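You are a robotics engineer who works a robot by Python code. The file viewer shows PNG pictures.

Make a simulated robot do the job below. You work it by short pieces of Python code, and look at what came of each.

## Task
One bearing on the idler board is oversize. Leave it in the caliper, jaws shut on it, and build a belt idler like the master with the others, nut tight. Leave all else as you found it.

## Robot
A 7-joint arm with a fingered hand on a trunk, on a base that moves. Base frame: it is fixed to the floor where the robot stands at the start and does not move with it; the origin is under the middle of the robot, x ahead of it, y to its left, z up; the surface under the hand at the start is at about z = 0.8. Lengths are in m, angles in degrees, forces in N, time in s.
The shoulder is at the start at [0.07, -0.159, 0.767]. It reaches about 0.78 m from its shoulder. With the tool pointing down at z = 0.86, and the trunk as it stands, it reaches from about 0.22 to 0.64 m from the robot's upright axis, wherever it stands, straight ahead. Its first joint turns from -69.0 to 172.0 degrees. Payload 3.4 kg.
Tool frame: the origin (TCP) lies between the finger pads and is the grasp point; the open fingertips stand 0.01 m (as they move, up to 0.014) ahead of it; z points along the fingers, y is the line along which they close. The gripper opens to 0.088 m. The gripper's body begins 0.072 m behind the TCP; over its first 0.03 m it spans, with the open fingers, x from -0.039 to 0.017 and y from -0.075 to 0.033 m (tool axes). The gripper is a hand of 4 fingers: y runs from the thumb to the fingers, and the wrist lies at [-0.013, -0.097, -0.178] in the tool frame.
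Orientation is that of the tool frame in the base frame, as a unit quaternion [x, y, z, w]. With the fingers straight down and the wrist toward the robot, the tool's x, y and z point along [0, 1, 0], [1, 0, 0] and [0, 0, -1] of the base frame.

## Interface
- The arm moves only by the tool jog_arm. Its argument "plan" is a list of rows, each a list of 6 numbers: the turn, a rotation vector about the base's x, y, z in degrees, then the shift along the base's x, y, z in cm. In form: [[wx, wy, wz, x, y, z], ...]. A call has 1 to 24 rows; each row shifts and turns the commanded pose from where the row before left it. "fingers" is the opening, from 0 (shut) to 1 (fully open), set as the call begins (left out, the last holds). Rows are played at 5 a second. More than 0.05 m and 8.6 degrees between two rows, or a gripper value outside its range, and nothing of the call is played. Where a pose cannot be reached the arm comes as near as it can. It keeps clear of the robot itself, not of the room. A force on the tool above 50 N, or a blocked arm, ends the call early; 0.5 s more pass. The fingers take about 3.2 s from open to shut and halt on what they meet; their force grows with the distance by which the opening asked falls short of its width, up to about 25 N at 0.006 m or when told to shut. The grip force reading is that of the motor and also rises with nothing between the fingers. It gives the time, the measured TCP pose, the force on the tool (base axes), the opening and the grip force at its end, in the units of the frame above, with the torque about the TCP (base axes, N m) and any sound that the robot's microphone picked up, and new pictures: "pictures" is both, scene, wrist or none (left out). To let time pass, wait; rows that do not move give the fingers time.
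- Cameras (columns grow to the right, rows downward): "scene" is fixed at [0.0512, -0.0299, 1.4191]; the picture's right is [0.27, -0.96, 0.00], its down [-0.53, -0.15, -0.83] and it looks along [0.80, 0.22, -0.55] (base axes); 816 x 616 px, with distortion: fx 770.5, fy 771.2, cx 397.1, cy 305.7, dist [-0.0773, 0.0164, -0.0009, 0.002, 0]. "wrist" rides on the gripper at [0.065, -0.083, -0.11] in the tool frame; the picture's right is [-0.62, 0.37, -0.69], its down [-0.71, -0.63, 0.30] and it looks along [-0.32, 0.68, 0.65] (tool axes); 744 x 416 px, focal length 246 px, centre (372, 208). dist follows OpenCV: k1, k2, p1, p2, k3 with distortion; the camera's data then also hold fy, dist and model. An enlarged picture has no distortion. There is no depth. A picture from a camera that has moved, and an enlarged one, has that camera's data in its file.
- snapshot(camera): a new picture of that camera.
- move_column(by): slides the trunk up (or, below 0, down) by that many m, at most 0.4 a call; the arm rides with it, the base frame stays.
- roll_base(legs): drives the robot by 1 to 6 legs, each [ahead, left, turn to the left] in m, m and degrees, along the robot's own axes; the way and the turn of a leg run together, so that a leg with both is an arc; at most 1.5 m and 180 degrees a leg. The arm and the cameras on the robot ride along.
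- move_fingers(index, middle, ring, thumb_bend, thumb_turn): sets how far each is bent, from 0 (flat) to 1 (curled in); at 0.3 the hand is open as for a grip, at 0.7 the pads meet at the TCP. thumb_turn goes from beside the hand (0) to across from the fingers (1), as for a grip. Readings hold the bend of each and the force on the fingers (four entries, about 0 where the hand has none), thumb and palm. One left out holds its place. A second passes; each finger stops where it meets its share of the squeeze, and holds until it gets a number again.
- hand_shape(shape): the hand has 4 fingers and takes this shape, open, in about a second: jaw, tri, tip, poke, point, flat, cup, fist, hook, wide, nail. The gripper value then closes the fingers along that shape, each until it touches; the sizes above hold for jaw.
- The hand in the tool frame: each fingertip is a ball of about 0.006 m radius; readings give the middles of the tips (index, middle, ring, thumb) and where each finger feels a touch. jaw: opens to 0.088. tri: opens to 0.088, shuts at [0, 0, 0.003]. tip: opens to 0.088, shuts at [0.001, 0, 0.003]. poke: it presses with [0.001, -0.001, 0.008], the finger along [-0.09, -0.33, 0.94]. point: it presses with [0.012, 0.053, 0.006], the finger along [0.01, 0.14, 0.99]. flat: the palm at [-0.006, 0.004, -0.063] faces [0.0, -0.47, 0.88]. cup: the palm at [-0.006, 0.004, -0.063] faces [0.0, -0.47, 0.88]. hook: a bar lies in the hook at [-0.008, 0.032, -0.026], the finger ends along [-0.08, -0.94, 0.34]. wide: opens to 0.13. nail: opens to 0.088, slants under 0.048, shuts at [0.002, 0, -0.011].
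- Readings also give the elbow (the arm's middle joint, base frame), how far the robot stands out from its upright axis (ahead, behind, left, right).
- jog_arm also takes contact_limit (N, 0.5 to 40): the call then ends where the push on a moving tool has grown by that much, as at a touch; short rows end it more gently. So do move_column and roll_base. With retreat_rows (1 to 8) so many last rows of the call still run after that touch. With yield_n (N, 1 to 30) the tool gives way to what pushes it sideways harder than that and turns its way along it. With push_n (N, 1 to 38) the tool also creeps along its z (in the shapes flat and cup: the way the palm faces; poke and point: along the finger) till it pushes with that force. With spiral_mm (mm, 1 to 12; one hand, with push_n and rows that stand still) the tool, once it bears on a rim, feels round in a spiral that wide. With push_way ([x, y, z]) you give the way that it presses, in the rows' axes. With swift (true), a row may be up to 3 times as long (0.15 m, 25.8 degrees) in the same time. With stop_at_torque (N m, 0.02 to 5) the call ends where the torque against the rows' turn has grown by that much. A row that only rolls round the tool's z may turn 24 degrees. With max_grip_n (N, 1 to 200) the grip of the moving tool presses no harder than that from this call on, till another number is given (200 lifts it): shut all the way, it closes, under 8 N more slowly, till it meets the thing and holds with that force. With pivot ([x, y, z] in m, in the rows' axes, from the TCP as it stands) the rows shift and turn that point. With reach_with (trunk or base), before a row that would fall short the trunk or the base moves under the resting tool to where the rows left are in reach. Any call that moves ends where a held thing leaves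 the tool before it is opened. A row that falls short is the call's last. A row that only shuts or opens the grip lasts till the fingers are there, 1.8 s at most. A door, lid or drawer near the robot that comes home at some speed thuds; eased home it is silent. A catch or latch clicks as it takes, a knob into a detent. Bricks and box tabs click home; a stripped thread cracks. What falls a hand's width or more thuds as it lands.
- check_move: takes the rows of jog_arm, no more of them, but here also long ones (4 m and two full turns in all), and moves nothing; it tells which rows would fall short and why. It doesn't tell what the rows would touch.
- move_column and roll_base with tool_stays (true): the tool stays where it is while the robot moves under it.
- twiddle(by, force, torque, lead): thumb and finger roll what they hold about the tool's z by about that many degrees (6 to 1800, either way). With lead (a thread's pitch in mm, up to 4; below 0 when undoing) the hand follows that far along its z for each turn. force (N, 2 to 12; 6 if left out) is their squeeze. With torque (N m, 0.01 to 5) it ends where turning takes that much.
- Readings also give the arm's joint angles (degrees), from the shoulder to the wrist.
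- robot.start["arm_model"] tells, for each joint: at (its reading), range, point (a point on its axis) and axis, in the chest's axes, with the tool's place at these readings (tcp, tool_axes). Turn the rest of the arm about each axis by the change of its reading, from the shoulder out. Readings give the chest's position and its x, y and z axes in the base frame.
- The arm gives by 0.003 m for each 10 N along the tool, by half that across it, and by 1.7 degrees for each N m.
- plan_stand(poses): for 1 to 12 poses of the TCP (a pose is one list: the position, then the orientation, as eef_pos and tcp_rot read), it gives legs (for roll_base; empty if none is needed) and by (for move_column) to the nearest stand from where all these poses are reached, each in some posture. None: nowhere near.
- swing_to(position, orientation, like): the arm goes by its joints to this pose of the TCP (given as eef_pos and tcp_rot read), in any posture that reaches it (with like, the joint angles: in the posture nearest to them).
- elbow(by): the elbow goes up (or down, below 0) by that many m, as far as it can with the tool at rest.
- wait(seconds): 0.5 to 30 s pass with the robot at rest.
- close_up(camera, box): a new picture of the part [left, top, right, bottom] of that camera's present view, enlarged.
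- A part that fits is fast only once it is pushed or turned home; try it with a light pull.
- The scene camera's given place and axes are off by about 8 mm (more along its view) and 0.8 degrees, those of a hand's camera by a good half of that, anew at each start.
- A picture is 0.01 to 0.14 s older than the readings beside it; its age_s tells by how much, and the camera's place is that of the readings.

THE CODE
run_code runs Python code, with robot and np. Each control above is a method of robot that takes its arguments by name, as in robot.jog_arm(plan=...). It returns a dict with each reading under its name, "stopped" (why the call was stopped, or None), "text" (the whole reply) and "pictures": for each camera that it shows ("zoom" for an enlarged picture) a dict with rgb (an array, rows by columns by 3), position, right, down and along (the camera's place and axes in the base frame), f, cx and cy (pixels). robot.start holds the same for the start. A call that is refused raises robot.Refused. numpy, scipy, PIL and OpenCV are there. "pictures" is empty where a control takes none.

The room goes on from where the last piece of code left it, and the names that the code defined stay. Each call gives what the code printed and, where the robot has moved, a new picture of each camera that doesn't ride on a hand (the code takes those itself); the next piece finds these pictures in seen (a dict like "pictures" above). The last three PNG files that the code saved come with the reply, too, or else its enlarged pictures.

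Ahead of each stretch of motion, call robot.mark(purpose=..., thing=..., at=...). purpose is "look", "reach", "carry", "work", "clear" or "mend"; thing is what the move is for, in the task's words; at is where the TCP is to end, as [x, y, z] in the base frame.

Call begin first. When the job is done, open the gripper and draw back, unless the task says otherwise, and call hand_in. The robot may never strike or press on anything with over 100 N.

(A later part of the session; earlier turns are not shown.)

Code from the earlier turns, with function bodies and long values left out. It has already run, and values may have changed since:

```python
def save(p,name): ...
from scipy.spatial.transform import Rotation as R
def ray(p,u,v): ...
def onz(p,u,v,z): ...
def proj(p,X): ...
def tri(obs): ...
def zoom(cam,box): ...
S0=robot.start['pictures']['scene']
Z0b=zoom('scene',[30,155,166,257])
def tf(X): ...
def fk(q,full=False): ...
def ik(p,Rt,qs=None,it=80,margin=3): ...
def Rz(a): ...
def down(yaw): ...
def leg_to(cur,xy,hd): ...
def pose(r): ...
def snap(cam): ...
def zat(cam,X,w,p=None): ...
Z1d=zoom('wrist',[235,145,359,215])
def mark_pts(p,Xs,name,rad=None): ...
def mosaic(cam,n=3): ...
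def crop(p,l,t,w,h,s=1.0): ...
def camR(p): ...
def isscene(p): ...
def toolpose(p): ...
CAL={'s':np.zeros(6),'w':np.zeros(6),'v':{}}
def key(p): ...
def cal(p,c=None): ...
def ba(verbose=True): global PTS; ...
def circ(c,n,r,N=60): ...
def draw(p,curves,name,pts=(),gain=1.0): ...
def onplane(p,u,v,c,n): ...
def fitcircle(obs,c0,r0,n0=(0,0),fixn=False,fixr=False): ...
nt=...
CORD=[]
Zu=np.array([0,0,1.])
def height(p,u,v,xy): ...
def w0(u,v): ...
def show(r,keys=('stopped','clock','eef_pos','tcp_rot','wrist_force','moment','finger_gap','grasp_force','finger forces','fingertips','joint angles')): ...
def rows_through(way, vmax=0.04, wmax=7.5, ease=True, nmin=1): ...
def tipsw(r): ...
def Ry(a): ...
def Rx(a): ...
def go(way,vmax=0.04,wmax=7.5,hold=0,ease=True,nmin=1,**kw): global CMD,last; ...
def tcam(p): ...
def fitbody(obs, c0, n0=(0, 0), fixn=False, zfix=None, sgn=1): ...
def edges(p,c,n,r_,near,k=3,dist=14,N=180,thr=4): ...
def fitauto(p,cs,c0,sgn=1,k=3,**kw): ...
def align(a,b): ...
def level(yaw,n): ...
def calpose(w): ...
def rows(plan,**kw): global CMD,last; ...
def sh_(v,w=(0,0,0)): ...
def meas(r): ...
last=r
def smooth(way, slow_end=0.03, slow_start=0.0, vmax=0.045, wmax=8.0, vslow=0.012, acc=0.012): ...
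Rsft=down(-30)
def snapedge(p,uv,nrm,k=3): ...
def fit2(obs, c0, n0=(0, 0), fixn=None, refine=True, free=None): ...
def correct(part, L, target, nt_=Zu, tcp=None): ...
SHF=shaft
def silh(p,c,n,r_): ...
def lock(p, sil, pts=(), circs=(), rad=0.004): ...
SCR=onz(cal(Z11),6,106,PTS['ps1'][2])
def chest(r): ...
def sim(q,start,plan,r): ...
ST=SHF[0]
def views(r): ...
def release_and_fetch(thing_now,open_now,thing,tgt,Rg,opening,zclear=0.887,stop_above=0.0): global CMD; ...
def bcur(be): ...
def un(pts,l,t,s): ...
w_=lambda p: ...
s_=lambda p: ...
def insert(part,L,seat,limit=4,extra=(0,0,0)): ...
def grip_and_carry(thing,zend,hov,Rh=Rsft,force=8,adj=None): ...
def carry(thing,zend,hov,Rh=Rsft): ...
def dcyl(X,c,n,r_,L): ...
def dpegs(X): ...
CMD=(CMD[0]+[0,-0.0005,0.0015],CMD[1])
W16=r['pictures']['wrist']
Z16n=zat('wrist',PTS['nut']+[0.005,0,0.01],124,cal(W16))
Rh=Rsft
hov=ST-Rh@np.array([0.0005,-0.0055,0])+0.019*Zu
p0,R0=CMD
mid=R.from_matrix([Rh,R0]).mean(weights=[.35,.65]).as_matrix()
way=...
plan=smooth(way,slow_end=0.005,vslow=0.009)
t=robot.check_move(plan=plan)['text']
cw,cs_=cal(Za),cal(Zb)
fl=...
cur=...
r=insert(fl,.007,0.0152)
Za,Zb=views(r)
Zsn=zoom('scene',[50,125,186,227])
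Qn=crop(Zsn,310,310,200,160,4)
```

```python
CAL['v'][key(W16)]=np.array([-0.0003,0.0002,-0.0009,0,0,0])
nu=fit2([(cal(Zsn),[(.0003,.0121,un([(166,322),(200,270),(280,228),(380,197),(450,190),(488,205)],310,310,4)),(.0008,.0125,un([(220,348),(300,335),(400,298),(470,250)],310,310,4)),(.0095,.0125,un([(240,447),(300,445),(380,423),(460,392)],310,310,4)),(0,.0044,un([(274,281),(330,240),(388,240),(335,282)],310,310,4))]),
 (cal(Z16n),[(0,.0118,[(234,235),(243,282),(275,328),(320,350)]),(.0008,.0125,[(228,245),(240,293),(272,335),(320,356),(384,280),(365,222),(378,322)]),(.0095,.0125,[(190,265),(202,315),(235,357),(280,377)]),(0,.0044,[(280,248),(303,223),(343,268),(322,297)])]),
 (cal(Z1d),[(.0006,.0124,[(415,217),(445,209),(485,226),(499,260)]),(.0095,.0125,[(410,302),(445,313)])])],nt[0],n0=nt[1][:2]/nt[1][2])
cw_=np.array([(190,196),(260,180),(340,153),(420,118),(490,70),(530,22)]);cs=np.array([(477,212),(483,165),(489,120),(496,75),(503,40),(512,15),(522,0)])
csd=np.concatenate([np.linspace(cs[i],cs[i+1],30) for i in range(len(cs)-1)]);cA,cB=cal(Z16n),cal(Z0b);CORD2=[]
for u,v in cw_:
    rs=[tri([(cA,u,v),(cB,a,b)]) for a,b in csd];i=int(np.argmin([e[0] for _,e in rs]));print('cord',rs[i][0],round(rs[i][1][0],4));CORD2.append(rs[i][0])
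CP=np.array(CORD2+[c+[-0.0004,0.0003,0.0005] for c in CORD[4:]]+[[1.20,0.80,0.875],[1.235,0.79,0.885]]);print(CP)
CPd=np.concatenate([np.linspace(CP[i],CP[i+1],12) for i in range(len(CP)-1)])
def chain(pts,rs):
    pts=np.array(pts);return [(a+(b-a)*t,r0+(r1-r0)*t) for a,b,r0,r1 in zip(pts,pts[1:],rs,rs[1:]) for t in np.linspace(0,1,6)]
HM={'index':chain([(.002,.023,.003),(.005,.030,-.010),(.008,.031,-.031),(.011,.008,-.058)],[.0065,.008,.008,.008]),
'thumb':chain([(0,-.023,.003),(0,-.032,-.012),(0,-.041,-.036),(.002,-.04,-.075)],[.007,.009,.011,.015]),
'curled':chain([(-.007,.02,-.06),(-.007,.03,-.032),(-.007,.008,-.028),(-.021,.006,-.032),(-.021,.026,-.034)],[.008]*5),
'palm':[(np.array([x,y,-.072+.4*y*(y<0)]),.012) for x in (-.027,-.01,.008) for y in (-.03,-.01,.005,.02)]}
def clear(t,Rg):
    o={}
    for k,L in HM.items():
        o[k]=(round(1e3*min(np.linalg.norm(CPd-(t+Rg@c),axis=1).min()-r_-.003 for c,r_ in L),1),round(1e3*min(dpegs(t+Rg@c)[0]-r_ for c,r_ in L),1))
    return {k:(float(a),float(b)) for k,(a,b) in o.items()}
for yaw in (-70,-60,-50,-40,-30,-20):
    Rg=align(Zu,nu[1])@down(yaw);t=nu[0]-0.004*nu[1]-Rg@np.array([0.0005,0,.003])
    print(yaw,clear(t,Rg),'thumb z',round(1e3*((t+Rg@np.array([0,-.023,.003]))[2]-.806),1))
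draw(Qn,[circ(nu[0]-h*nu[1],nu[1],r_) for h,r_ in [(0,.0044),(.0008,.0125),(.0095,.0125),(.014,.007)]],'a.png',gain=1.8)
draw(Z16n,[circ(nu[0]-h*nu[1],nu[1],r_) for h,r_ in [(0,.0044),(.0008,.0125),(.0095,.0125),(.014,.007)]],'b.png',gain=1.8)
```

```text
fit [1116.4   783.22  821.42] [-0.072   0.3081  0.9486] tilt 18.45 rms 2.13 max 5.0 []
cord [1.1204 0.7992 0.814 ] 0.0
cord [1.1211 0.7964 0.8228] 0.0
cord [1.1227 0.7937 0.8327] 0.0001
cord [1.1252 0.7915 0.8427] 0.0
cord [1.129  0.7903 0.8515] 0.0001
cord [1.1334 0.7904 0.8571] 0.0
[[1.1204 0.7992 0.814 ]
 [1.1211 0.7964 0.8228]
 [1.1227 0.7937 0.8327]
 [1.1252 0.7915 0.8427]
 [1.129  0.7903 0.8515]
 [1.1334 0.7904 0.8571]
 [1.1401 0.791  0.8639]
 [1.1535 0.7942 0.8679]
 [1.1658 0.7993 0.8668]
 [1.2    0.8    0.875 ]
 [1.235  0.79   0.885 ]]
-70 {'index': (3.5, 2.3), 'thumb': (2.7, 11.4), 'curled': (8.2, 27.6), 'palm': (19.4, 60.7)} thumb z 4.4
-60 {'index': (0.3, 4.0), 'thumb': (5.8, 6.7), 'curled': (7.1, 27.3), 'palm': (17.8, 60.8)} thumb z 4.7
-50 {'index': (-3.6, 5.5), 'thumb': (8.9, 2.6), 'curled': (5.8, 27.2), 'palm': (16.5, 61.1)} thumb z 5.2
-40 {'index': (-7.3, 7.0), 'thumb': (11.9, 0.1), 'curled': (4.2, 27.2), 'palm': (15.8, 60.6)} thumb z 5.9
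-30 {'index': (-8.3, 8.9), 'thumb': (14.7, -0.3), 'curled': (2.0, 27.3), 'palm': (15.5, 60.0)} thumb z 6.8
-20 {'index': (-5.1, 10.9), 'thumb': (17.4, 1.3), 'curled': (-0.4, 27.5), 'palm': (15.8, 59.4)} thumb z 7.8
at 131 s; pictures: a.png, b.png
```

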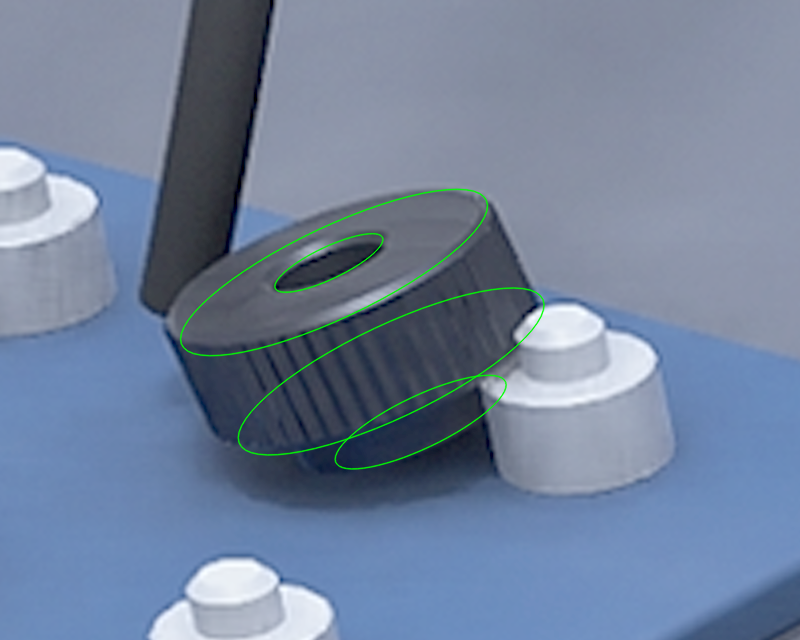

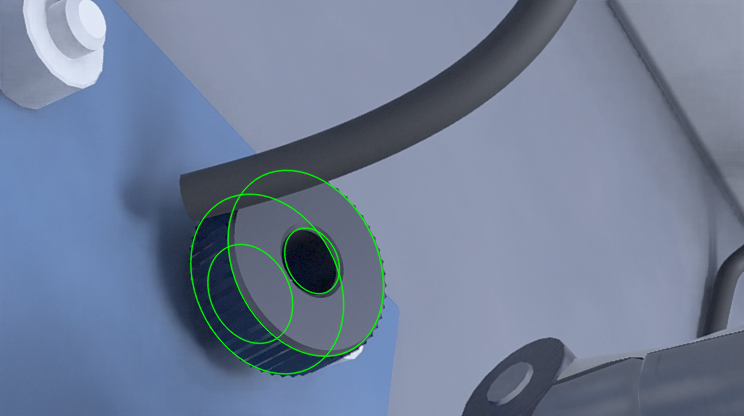

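```python
nu=fit2([(cal(Zsn),[(.0003,.0125,un([(200,270),(280,228),(380,197),(450,190)],310,310,4)),(.0008,.013,un([(164,325),(494,210),(220,348),(300,335),(400,298),(470,250)],310,310,4)),(.0095,.013,un([(240,447),(300,445),(380,423),(460,392)],310,310,4)),(0,.0048,un([(274,281),(330,240),(388,240),(335,282)],310,310,4)),(None,.013,un([(183,370),(205,415),(515,255)],310,310,4))]),
 (cal(Z16n),[(0,.0122,[(234,235),(243,282),(275,328),(320,350)]),(.0008,.013,[(228,245),(240,293),(272,335),(320,356),(384,280),(365,222),(378,322)]),(.0095,.013,[(190,265),(202,315),(235,357),(280,377)]),(0,.0048,[(280,248),(303,223),(343,268),(322,297)])]),
 (cal(Z1d),[(.0006,.0128,[(415,217),(445,209),(485,226),(499,260)]),(.0095,.013,[(410,302),(445,313)])])],nt[0],n0=nt[1][:2]/nt[1][2])
for yaw in (-72,-68,-64):
    Rg=align(Zu,nu[1])@down(yaw);t=nu[0]-0.0042*nu[1]-Rg@np.array([0.0005,0,.003]);print(yaw,clear(t,Rg))
Rg=align(Zu,nu[1])@down(-67);tn=nu[0]-0.0042*nu[1]-Rg@np.array([0.0005,0,.003])
for dv in ([-.5,-.1,1],[-.8,-.15,1],[-.3,-.2,1]):
    print(dv,[min(min(v) for v in clear(tn+np.array(dv)*s,Rg).values()) for s in (0,.003,.006,.01,.015,.02,.03,.04,.05,.07)])
NP=np.concatenate([circ(nu[0]-h*nu[1],nu[1],r_,24) for h,r_ in [(0,.0125),(.005,.013),(.01,.013),(.014,.008)]])
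for dv in ([-.5,-.1,1],[-.8,-.15,1],[-.6,-.3,1],[-.8,-.3,1]):
    print('nut',dv,[(round(1e3*(min(dcyl(c,nu[0]+np.array(dv)*s,nu[1],.013,.01) for c in CPd)-.003),1).item(),round(1e3*float(min(dpegs(x+np.array(dv)*s)[0] for x in NP)),1)) for s in (0,.002,.004,.007,.01,.015,.02,.03,.04)])
p0=CMD[0].copy();pa=np.r_[p0[:2],0.90]
hovn=tn+np.array([-.6,-.15,1])*0.022
Rmid=R.from_matrix([Rsft,Rg]).mean(weights=[.25,.75]).as_matrix()
way=[(pa,CMD[1]),(pa+[0.04,0.04,0.018],Rsft),(tn+[-0.13,-0.06,0.095],Rmid),(tn+np.array([-.7,-.2,1])*0.055,Rg),(hovn,Rg)]
plan=smooth(way,slow_end=0.01,vslow=0.010)+[sh_(tn-hovn)];print(len(plan),robot.check_move(plan=plan)['text'])
o=sim(np.array(last['joint angles']),CMD,plan,last)
for q,e,el in o[::3]+o[-1:]: print(np.round(q),round(e,4),el)
```

```text
fit [1116.56  783.33  821.57] [-0.0465  0.2748  0.9604] tilt 16.18 rms 1.35 max 3.1 []
-72 {'index': (3.8, 1.3), 'thumb': (2.0, 11.3), 'curled': (8.1, 27.2), 'palm': (18.7, 61.7)}
-68 {'index': (2.6, 1.9), 'thumb': (3.3, 10.9), 'curled': (7.8, 27.0), 'palm': (18.3, 61.7)}
-64 {'index': (1.4, 2.7), 'thumb': (4.5, 9.1), 'curled': (7.4, 26.9), 'palm': (17.6, 61.7)}
[-0.5, -0.1, 1] [2.1, 3.7, 6.0, 8.8, 10.4, 12.6, 18.5, 27.1, 36.8, 54.1]
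[-0.8, -0.15, 1] [2.1, 3.4, 5.7, 6.9, 7.6, 9.1, 16.9, 27.1, 38.5, 59.2]
[-0.3, -0.2, 1] [2.1, 4.1, 5.2, 6.7, 8.7, 11.0, 15.8, 21.1, 27.5, 42.0]
nut [-0.5, -0.1, 1] [(-0.6, -0.6), (-0.7, -0.7), (-0.7, -0.0), (-0.2, 2.9), (0.5, 4.4), (2.3, 8.6), (5.0, 13.3), (10.8, 23.3), (17.5, 33.6)]
nut [-0.8, -0.15, 1] [(-0.6, -0.6), (-0.4, -0.8), (0.0, -0.0), (1.2, 2.8), (2.8, 5.3), (6.4, 9.8), (10.6, 15.1), (19.3, 23.8), (28.7, 30.7)]
nut [-0.6, -0.3, 1] [(-0.6, -0.6), (-0.3, -1.1), (0.2, -0.0), (1.3, 2.4), (2.6, 3.4), (5.4, 7.7), (8.9, 12.4), (16.5, 22.7), (24.6, 31.3)]
nut [-0.8, -0.3, 1] [(-0.6, -0.6), (-0.1, -1.0), (0.5, -0.0), (2.1, 2.5), (3.9, 4.2), (7.7, 8.7), (12.2, 14.0), (21.5, 22.6), (31.2, 29.5)]
19 every row is in reach
fingertips at the last pose, as now bent (base frame): [[1.129, 0.77, 0.82], [1.116, 0.766, 0.822], [1.093, 0.793, 0.873], [1.106, 0.806, 0.81]]
[ 125.  133.  104.  106. -105.  -97.   -3.] 0.0 [0.2666 0.6592 0.858 ]
[ 123.  124.  105.  115. -105. -101.   16.] 0.0 [0.3005 0.6429 0.8837]
[ 118.  107.   97.  126. -115. -101.   50.] 0.0 [0.3696 0.6324 0.9259]
[ 113.   79.   91.  119. -123. -109.   79.] 0.0 [0.4894 0.6702 0.9814]
[ 107.   49.   87.   95. -128. -113.   93.] 0.0 [0.5867 0.7741 1.0097]
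[ 100.   26.   83.   62. -133. -106.   95.] 0.0001 [0.6253 0.8829 0.9928]
[  95.   19.   82.   48. -134.  -99.   94.] 0.0002 [0.6292 0.921  0.9705]
[  95.   19.   82.   48. -134.  -99.   94.] 0.0002 [0.6292 0.921  0.9705]
at 131 s; pictures: scene
```

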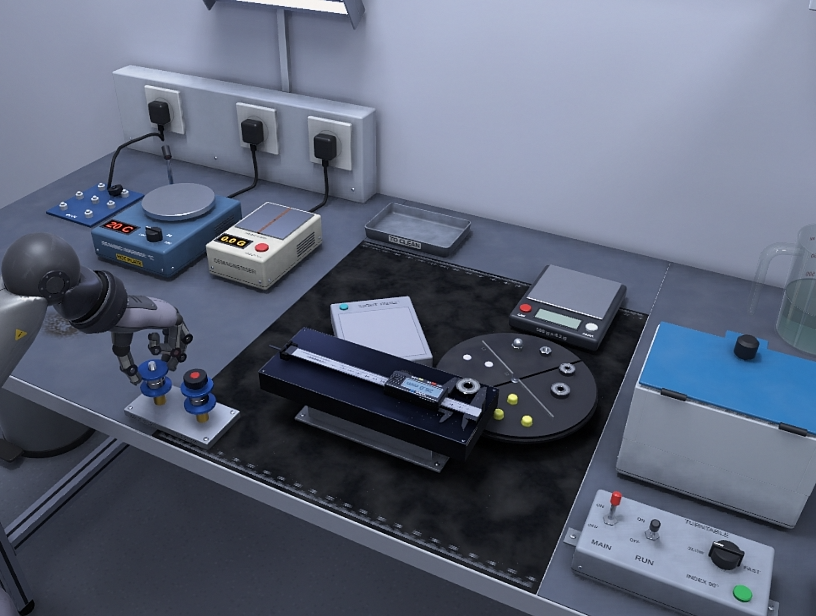

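```python
robot.mark(purpose='clear',thing='upper flange',at=list(map(float,pa+[0.012,0.012,0])))
r=rows([sh_(s*Zu) for s in (0.0003,0.0004,0.0008,0.004,0.012)]+[sh_([0.012,0.012,0.0212])],fingers=0.56);print(r['stopped'],r['finger forces'])
robot.mark(purpose='reach',thing='nut',at=list(map(float,tn)))
r=robot.hand_shape(shape='tip');last=r;show(r)
draw(zoom('scene',[110,345,250,451]),[],'c.png')
Rmid=R.from_matrix([Rsft,Rg]).mean(weights=[.45,.55]).as_matrix()
way=[(pa+[0.05,0.05,0.016],Rsft),(tn+[-0.14,-0.06,0.10],Rmid),(tn+np.array([-.7,-.2,1])*0.05,Rg),(hovn,Rg)]
plan=smooth(way,slow_end=0.01,vslow=0.010);t=robot.check_move(plan=plan)['text'];print(len(plan),t);assert t.startswith('every row')
r=rows(plan,fingers=0.39,pictures='wrist');show(r);print(CMD[0],meas(r)[0],r['elbow'])
W17=r['pictures']['wrist'];R17=r
Za=zoom('wrist',[270,175,470,287]);draw(Za,[circ(nu[0]-h*nu[1],nu[1],r_) for h,r_ in [(0,.0048),(.0008,.013)]],'a.png',gain=1.8)
Zb=zat('scene',tn+[0,0,.025],136,cal(S0));draw(Zb,[],'b.png',gain=1.3)
```

```text
None [0.1, 0.0, 0.0, 0.0, 0.0, 0.1]
{'stopped': None, 'clock': 134.5, 'eef_pos': [0.6588, 0.4256, 0.8996], 'tcp_rot': [0.867, 0.499, 0.004, -0.001], 'wrist_force': [-0.3, -0.1, 0.9], 'moment': [-0.02, -0.01, -0.03], 'finger_gap': 0.083, 'grasp_force': 0.2, 'finger forces': [0.0, 0.0, 0.0, 0.0, 0.0, 0.0], 'fingertips': [[0.0002, 0.0496, 0.0023], [-0.0067, -0.0032, -0.0382], [-0.021, -0.0065, -0.0466], [-0.0003, -0.0506, 0.0005]], 'joint angles': [123.2, 129.5, 107.1, 106.4, -103.5, -99.2, 1.6]}
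17 every row is in reach
fingertips at the last pose, as now bent (base frame): [[1.122, 0.736, 0.853], [1.094, 0.79, 0.878], [1.079, 0.79, 0.887], [1.084, 0.824, 0.828]]
{'stopped': None, 'clock': 139.5, 'eef_pos': [1.1023, 0.7786, 0.8415], 'tcp_rot': [0.97, 0.196, -0.006, 0.14], 'wrist_force': [-0.1, 0.6, 1.4], 'moment': [0.0, -0.03, -0.01], 'finger_gap': 0.0337, 'grasp_force': 0.0, 'finger forces': [0.1, 0.0, 0.0, 0.0, 0.1, 0.0], 'fingertips': [[0.0, 0.0226, 0.0026], [-0.0067, -0.0027, -0.0403], [-0.021, -0.0059, -0.0456], [-0.0004, -0.0236, 0.0031]], 'joint angles': [105.6, 21.4, 66.2, 56.2, -118.9, -97.7, 99.2]}
[1.103  0.7795 0.8424] [1.1022 0.7789 0.8419] [0.7895, 0.7677, 1.0111]
at 139 s; pictures: scene, c.png, a.png, b.png
```

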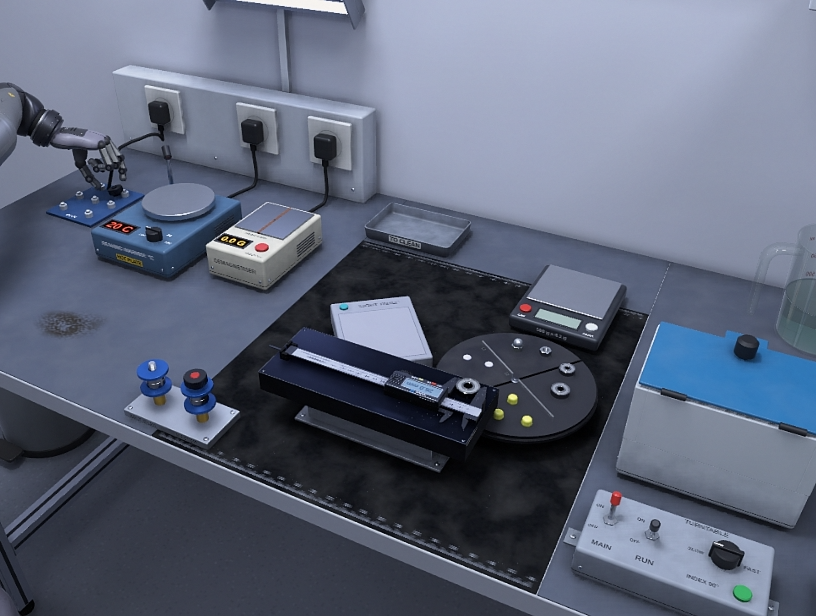

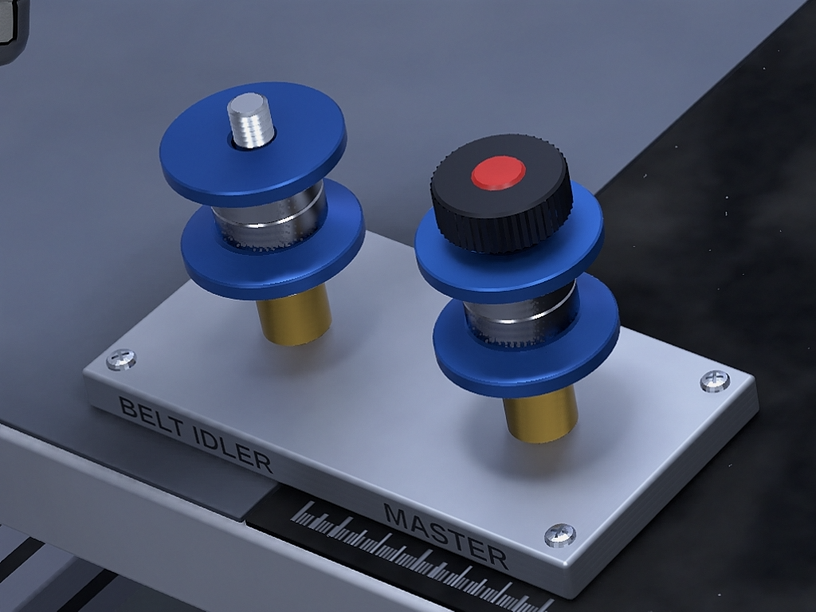

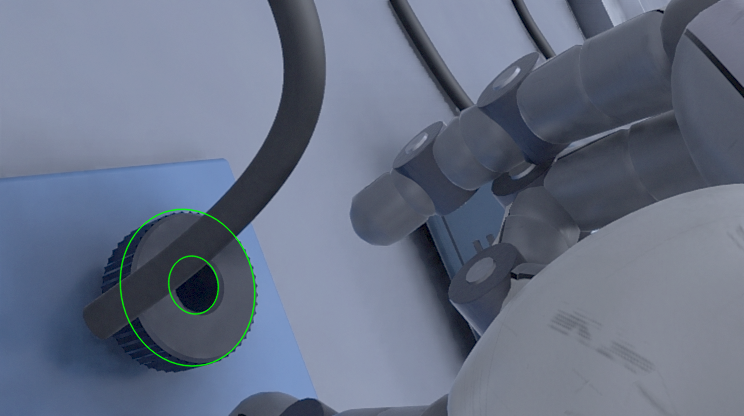

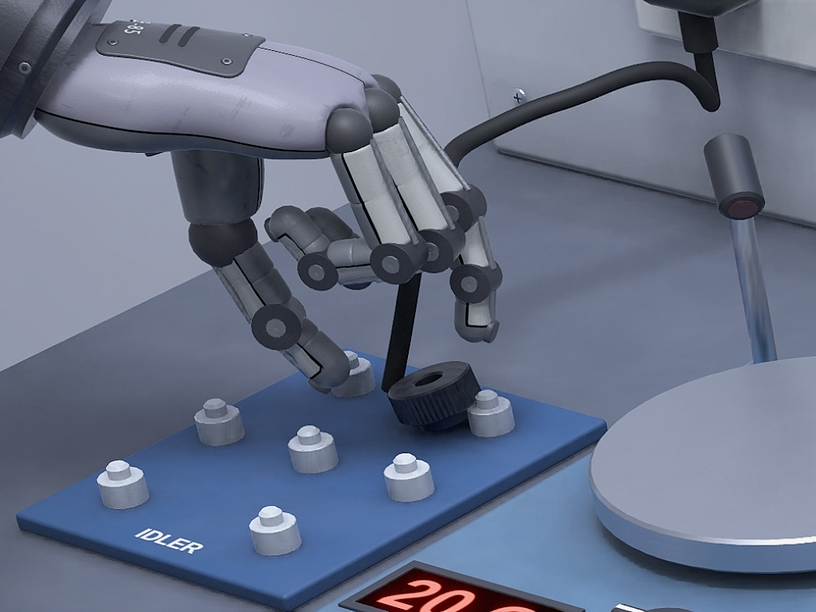

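```python
Zn1=zat('wrist',nu[0],124,cal(W17));draw(Zn1,[circ(nu[0]-h*nu[1],nu[1],r_) for h,r_ in [(0,.0048),(.0008,.013),(.0095,.013)]],'c.png',gain=2.0);draw(Zn1,[],'a.png',gain=2.2)
Qn=crop(Zb,340,320,200,150,4);draw(Qn,[],'b.png',gain=1.9)
print(proj(cal(Qn),[nu[0],PTS['pegn']]))
```

```text
[[352.7809 233.7063]
 [580.3412 298.8062]]
at 139 s; pictures: c.png, a.png, b.png
```

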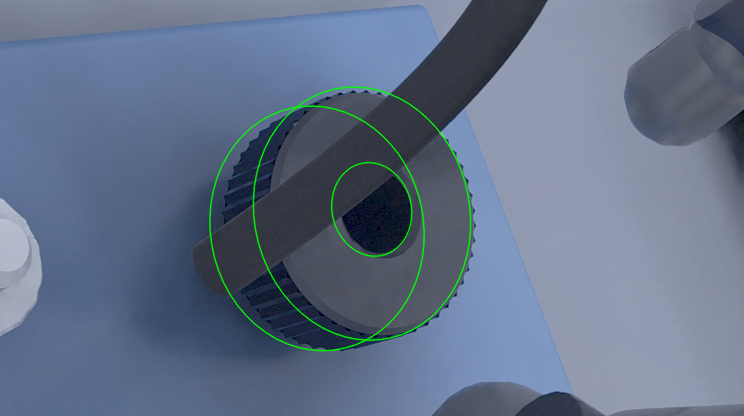

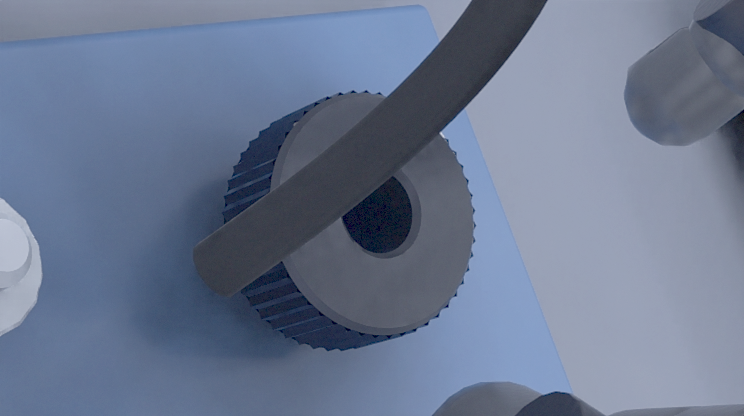

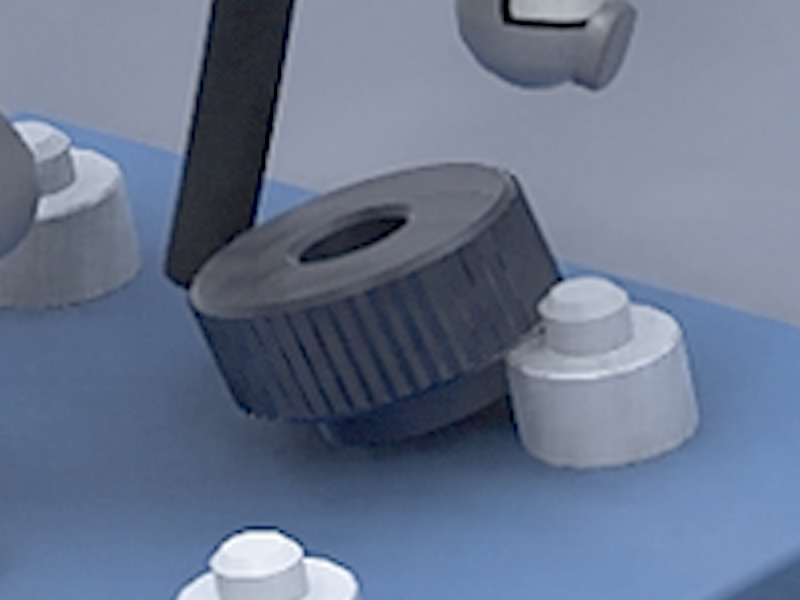

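```python
tp,tR=toolpose(W17)
wobs=(cal(Zn1),[(0,.0122,[(280,183),(300,125),(293,265),(325,310),(375,328)]),(.0008,.0129,[(271,185),(292,125),(283,265),(320,316),(375,336),(345,93),(462,165),(475,230),(463,285),(425,325)]),(.0095,.0129,[(223,205),(236,165),(262,130),(255,312),(290,340),(330,350)]),(0,.0048,[(421,215),(410,182),(388,258),(408,250),(352,240)])])
nv=fit2([wobs],nu[0],n0=nu[1][:2]/nu[1][2],fixn=150)
sobs=(cal(Zb),[(.0003,.0125,un([(224,243),(304,201),(404,170),(474,163)],340,320,4)),(.0008,.013,un([(188,298),(518,183),(244,321),(324,308),(424,271),(494,223)],340,320,4)),(.0095,.013,un([(264,420),(324,418),(404,396),(484,365)],340,320,4)),(None,.013,un([(207,343),(229,388),(539,228)],340,320,4))])
nw=fit2([wobs,sobs],nu[0],n0=nu[1][:2]/nu[1][2])
for n_ in (nu,nv,nw): print('move',((n_[0]-0.0042*n_[1])-(tp+tR@np.array([-0.0002,-0.0004,.003])))*1e3)
print('planned',(tn-CMD[0])*1e3)
mark_pts(cal(Zb),np.array(R17['fingertips'])@tR.T+tp,'a.png',.006)
```

```text
fit [1115.8   780.93  820.67] [-0.0473  0.254   0.966 ] tilt 14.97 rms 1.8 max 4.3 []
fit [1115.96  782.56  822.14] [-0.0418  0.2326  0.9717] tilt 13.67 rms 1.76 max 3.7 []
move [ 14.9228   3.6077 -21.7184]
move [ 14.1675   1.2927 -22.6412]
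move [ 14.2982   3.0201 -21.1915]
planned [ 13.2   3.3 -22. ]
at 139 s; pictures: a.png
```

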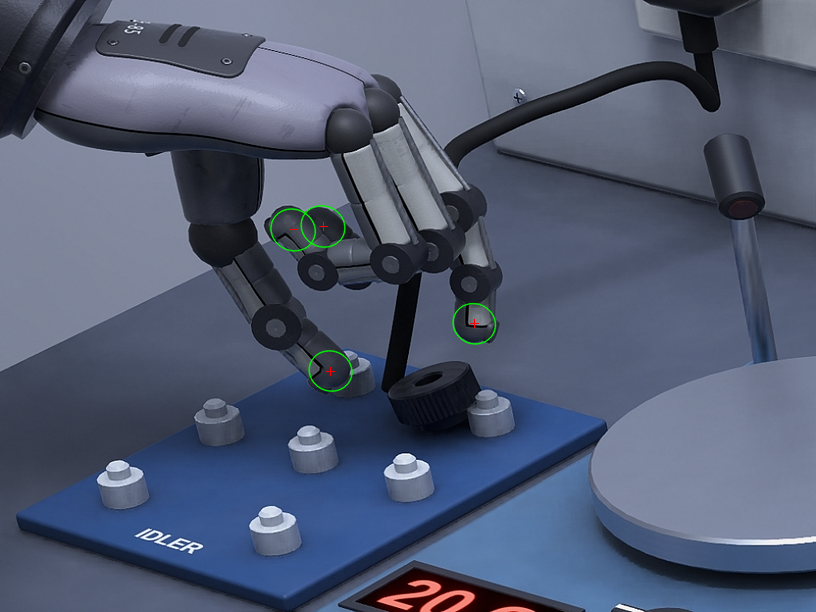

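```python
d=np.array([0.0141,0.0028,-0.0216])
r=rows([sh_(d*f) for f in (.18,.18,.18,.18,.16,.12)],contact_limit=3,pictures='wrist');show(r);print(CMD[0],meas(r)[0],r.get('touch'))
W18=r['pictures']['wrist']
Za=zoom('wrist',[272,200,432,290]);draw(tcam(Za),[circ([0,-0.0004,h],Zu,r_) for h,r_ in [(-.0012,.0048),(-.0004,.013)]],'a.png',gain=2.0)
Zb=zat('scene',tn+[0,0,.025],136,cal(S0));draw(Zb,[],'b.png',gain=1.5)
```

```text
{'stopped': "stopped in row 6: the force on the tool changed by as much as was asked; the commanded pose now lies on the row's line, as far along as the tool got", 'clock': 141.7, 'eef_pos': [1.1177, 0.7834, 0.8221], 'tcp_rot': [0.97, 0.197, -0.006, 0.139], 'wrist_force': [-1.4, -0.1, 3.6], 'moment': [0.06, 0.03, 0.05], 'finger_gap': 0.0338, 'grasp_force': 0.0, 'finger forces': [0.1, 0.0, 0.1, 0.0, 3.2, 0.0], 'fingertips': [[0.0, 0.0226, 0.0026], [-0.0067, -0.0027, -0.0403], [-0.021, -0.0059, -0.0456], [-0.0013, -0.0238, 0.0024]], 'joint angles': [102.2, 17.1, 65.3, 47.9, -118.6, -94.2, 97.6]}
[1.1177 0.7834 0.8221] [1.1178 0.7833 0.8229] [None, None, None, [0.0017, -0.0261, 0.0098]]
at 142 s; pictures: scene, a.png, b.png
```

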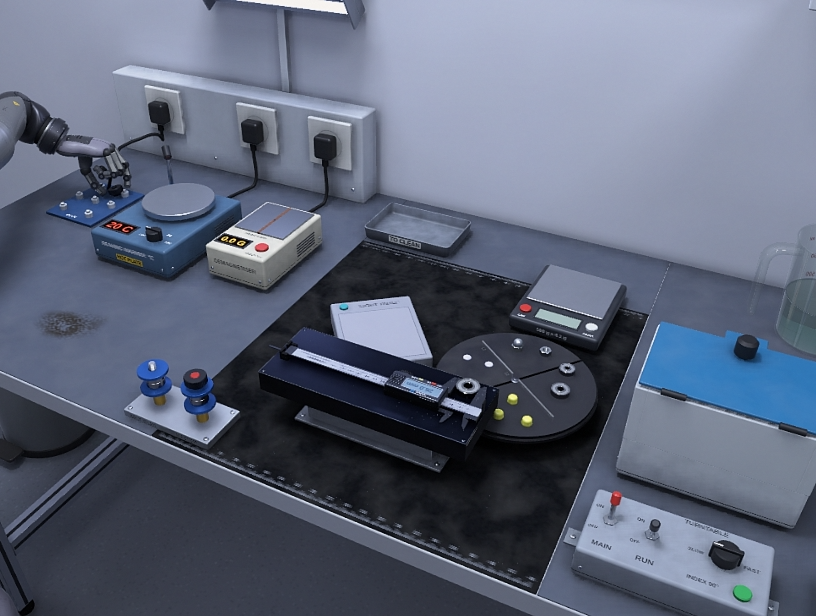

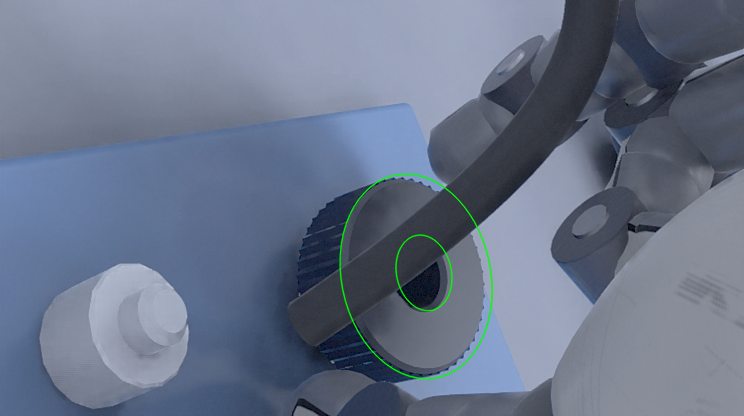

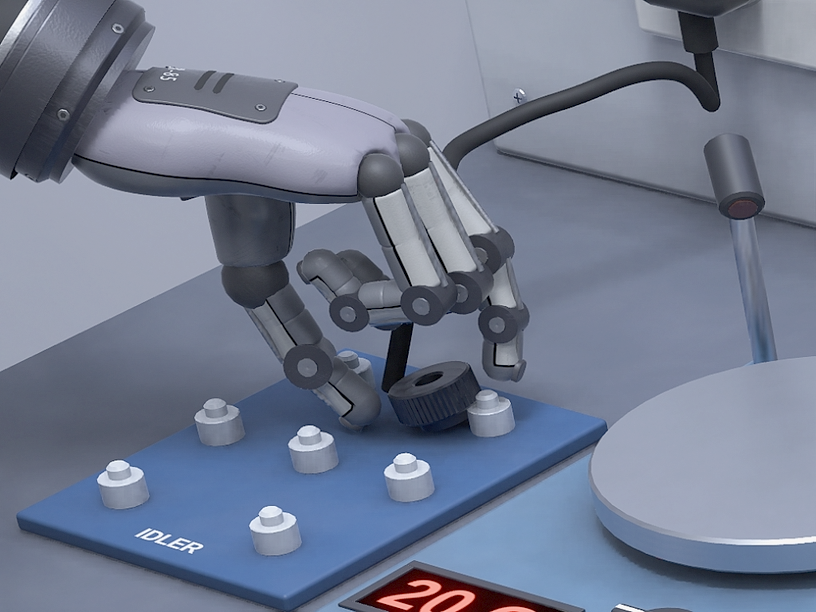

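```python
tp,tR=toolpose(W18)
wobs=(cal(Za),[(0,.0122,[(349,250),(365,203),(362,325),(390,357),(420,368)]),(.0008,.0129,[(341,250),(357,205),(353,326),(385,362),(420,375),(400,177),(478,240),(486,285),(476,332),(455,362)]),(.0095,.0129,[(297,265),(305,230),(325,203)]),(0,.0048,[(446,280),(440,255),(425,311),(440,302)])])
nv=fit2([wobs],nu[0],n0=nu[1][:2]/nu[1][2],fixn=150)
nw=fit2([wobs,sobs],nu[0],n0=nu[1][:2]/nu[1][2])
for n_ in (nu,nv,nw): print('top in tool',tR.T@(n_[0]-tp)*1e3,tR.T@n_[1])
print('by eef',pose(last)[1].T@(nu[0]-pose(last)[0])*1e3)
mark_pts(cal(Zb),np.array(last['fingertips'])@tR.T+tp,'a.png',.006)
```

```text
fit [1117.12  780.86  822.16] [-0.051   0.2724  0.9608] tilt 16.09 rms 1.18 max 2.8 []
fit [1117.15  781.6   822.55] [-0.0589  0.2562  0.9648] tilt 15.24 rms 2.77 max 7.7 []
top in tool [-0.9923 -1.1273  1.8802] [-0.0032 -0.0024 -1.    ]
top in tool [-1.458   1.4278  2.0142] [-0.0083 -0.002  -1.    ]
top in tool [-1.1775  0.8894  1.4398] [-0.022   0.0104 -0.9997]
by eef [-1.0406 -0.515   0.4801]
at 142 s; pictures: a.png
```

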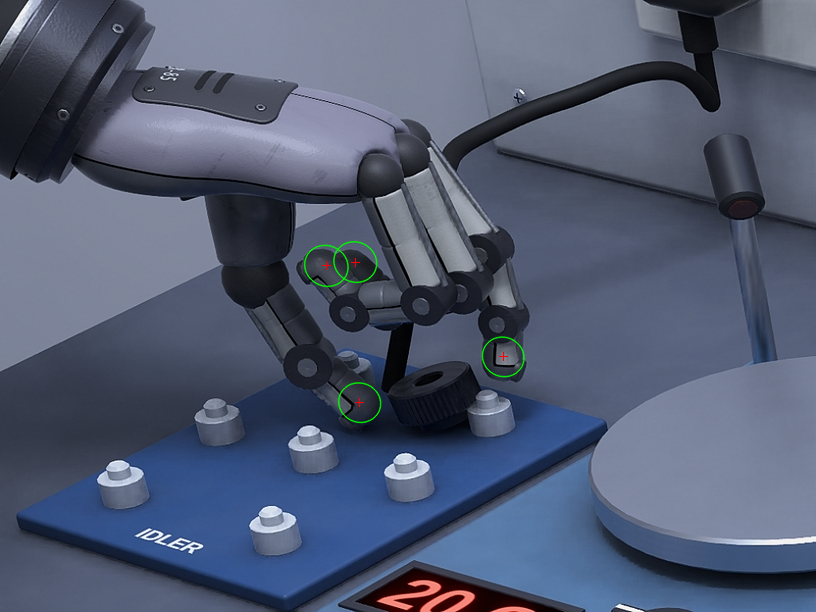

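```python
xd=CMD[1][:,0]
r=rows([sh_(0.0016*Zu-0.0009*xd),[0]*6,[0]*6],fingers=0.315);show(r)
r=rows([sh_(-0.0009*Zu),sh_(-0.0008*Zu)],pictures='wrist');show(r);print(r.get('touch'),meas(r)[0])
print('by eef',pose(last)[1].T@(nu[0]-pose(last)[0])*1e3)
Za=zoom('wrist',[272,200,432,290]);draw(tcam(Za),[circ([0,-0.0004,h],Zu,r_) for h,r_ in [(-.0002,.0048),(.0006,.013)]],'a.png',gain=2.0)
Zb=zat('scene',tn+[0,0,.025],136,cal(S0));draw(crop(Zb,300,290,260,190,3),[],'b.png',gain=1.7)
```

```text
{'stopped': None, 'clock': 142.9, 'eef_pos': [1.1164, 0.7817, 0.822], 'tcp_rot': [0.97, 0.196, -0.006, 0.14], 'wrist_force': [-0.1, 0.4, 0.6], 'moment': [0.03, 0.01, -0.01], 'finger_gap': 0.0271, 'grasp_force': 0.2, 'finger forces': [0.0, 0.1, 0.0, 0.1, 0.3, 0.0], 'fingertips': [[-0.0002, 0.02, 0.0036], [-0.0067, -0.0027, -0.0403], [-0.021, -0.0059, -0.0456], [0.0003, -0.0212, 0.0031]], 'joint angles': [102.5, 17.7, 65.1, 49.0, -118.6, -94.4, 98.0]}
{'stopped': None, 'clock': 143.4, 'eef_pos': [1.116, 0.7821, 0.8217], 'tcp_rot': [0.971, 0.196, -0.007, 0.139], 'wrist_force': [-0.3, 0.3, 1.8], 'moment': [0.05, 0.01, 0.0], 'finger_gap': 0.0265, 'grasp_force': 0.1, 'finger forces': [0.1, 0.0, 0.1, 0.1, 2.2, 0.0], 'fingertips': [[-0.0002, 0.02, 0.0036], [-0.0067, -0.0027, -0.0403], [-0.021, -0.0059, -0.0456], [-0.0001, -0.0198, 0.0023]], 'joint angles': [102.5, 17.8, 65.1, 49.2, -118.6, -94.4, 98.2]}
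[None, None, None, [0.0036, -0.023, 0.0102]] [1.1159 0.7822 0.8227]
by eef [ 0.9935 -0.9058 -0.1865]
at 143 s; pictures: scene, a.png, b.png
```

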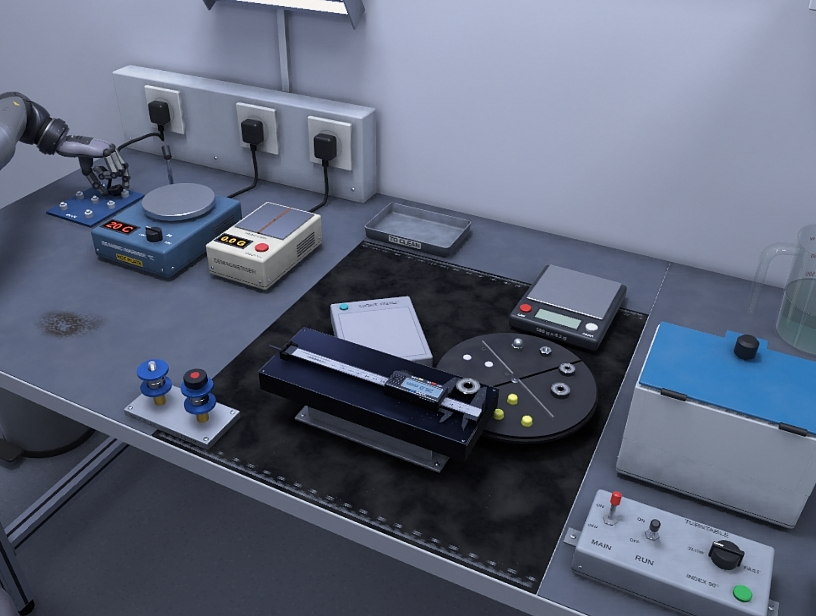

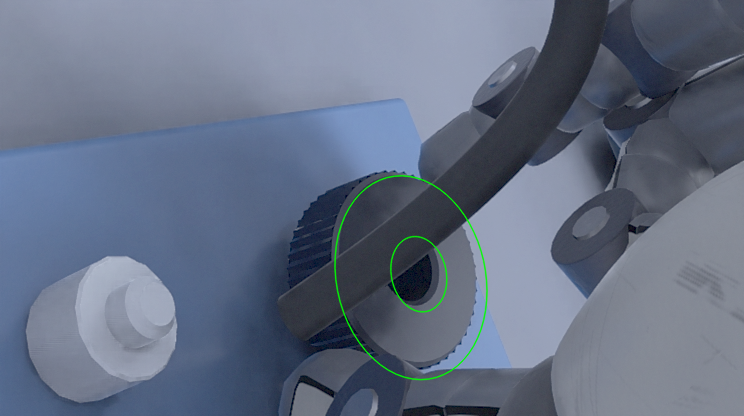

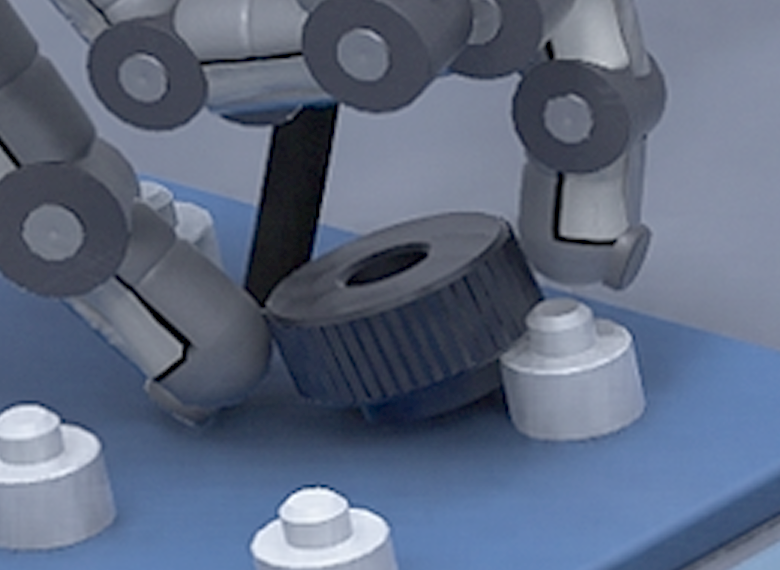

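```python
r=rows([[0]*6],fingers=0,max_grip_n=8,pictures='wrist');show(r);print(r.get('touch'),meas(r)[0])
Za=zoom('wrist',[272,200,432,290]);draw(tcam(Za),[circ([0,-0.0004,h],Zu,r_) for h,r_ in [(-.0002,.0048),(.0006,.013)]],'a.png',gain=2.0)
Zb=zat('scene',tn+[0,0,.025],136,cal(S0));draw(crop(Zb,300,290,260,190,3),[],'b.png',gain=1.7)
```

```text
{'stopped': None, 'clock': 144.7, 'eef_pos': [1.1157, 0.7828, 0.8207], 'tcp_rot': [0.97, 0.197, -0.006, 0.141], 'wrist_force': [-0.5, 1.0, 3.3], 'moment': [-0.06, 0.01, 0.03], 'finger_gap': 0.0202, 'grasp_force': 7.7, 'finger forces': [7.8, 0.0, 0.0, 0.0, 7.0, 0.1], 'fingertips': [[0.0003, 0.0174, 0.004], [-0.007, -0.0029, -0.0455], [-0.0211, -0.0055, -0.051], [0.0003, -0.0164, 0.0027]], 'joint angles': [102.4, 17.7, 65.0, 49.2, -118.7, -94.4, 98.3]}
[[-0.0014, 0.0159, 0.0059], None, None, [0.0008, -0.0123, 0.0034]] [1.1155 0.7824 0.822 ]
at 145 s; pictures: scene, a.png, b.png
```

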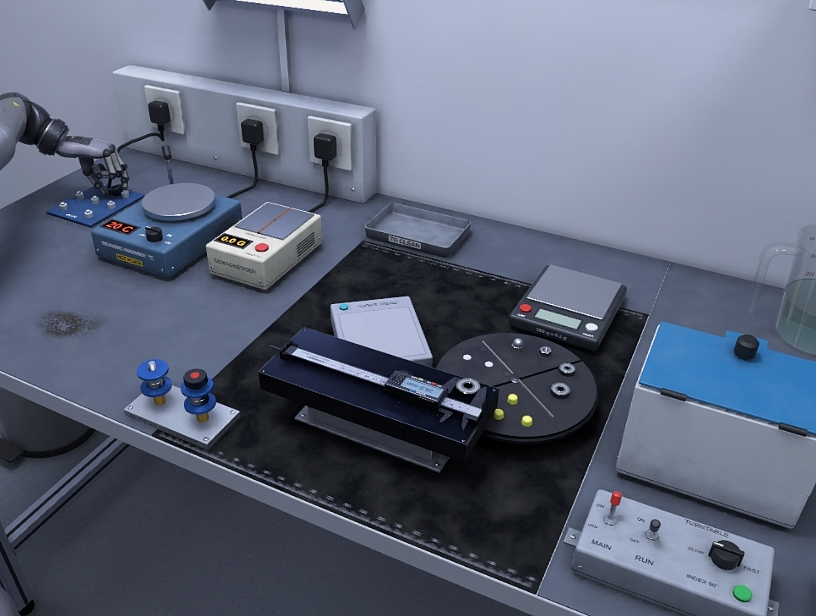

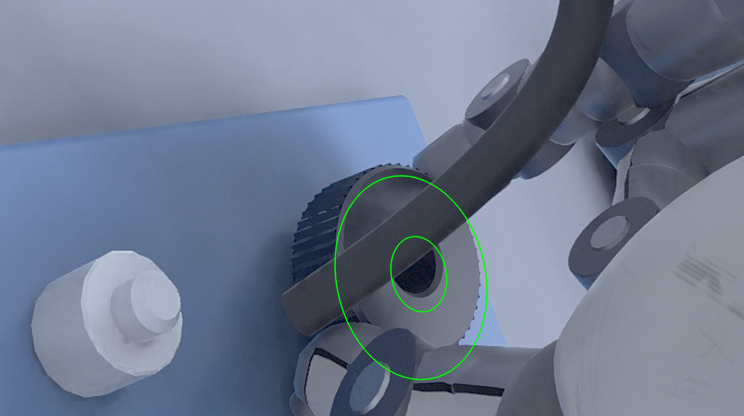

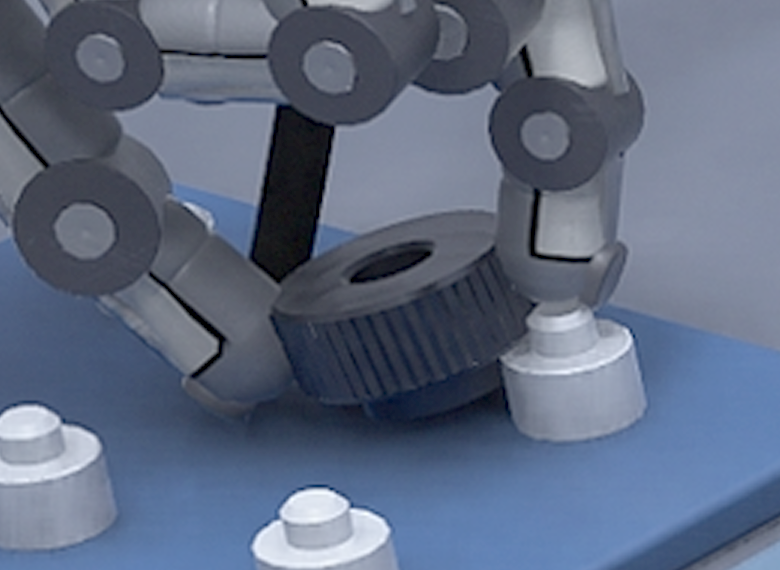

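```python
robot.mark(purpose='carry',thing='nut onto the idler shaft',at=[float(ST[0]),float(ST[1]),0.882])
dv=np.array([-.8,-.2,1])
r=rows([sh_([-0.0005,0,0.002]),sh_(dv*0.003),sh_(dv*0.005),sh_(dv*0.006),sh_(dv*0.006)],pictures='wrist');show(r);print(r.get('touch'),meas(r)[0])
W19=r['pictures']['wrist']
Za=zoom('wrist',[292,222,416,292]);draw(Za,[],'a.png',gain=2.0)
Zb=zat('scene',tn+[0,0,.025],136,cal(S0));draw(Zb,[],'c.png',gain=1.3);draw(crop(Zb,280,260,260,190,3),[],'b.png',gain=1.7)
```

```text
{'stopped': None, 'clock': 146.3, 'eef_pos': [1.0986, 0.7778, 0.8426], 'tcp_rot': [0.97, 0.197, -0.006, 0.14], 'wrist_force': [-0.2, 0.2, -0.7], 'moment': [0.02, -0.02, -0.05], 'finger_gap': 0.0197, 'grasp_force': 8.5, 'finger forces': [6.9, 0.0, 0.1, 0.0, 7.1, 0.1], 'fingertips': [[0.0014, 0.0173, 0.003], [-0.0074, -0.0026, -0.0497], [-0.0215, -0.004, -0.0553], [-0.0007, -0.0165, 0.0031]], 'joint angles': [106.7, 22.1, 64.7, 57.9, -117.6, -97.5, 100.1]}
[[0.0004, 0.0132, 0.0031], None, None, [0.0018, -0.0123, 0.0031]] [1.0994 0.7775 0.8427]
at 146 s; pictures: scene, a.png, c.png, b.png
```

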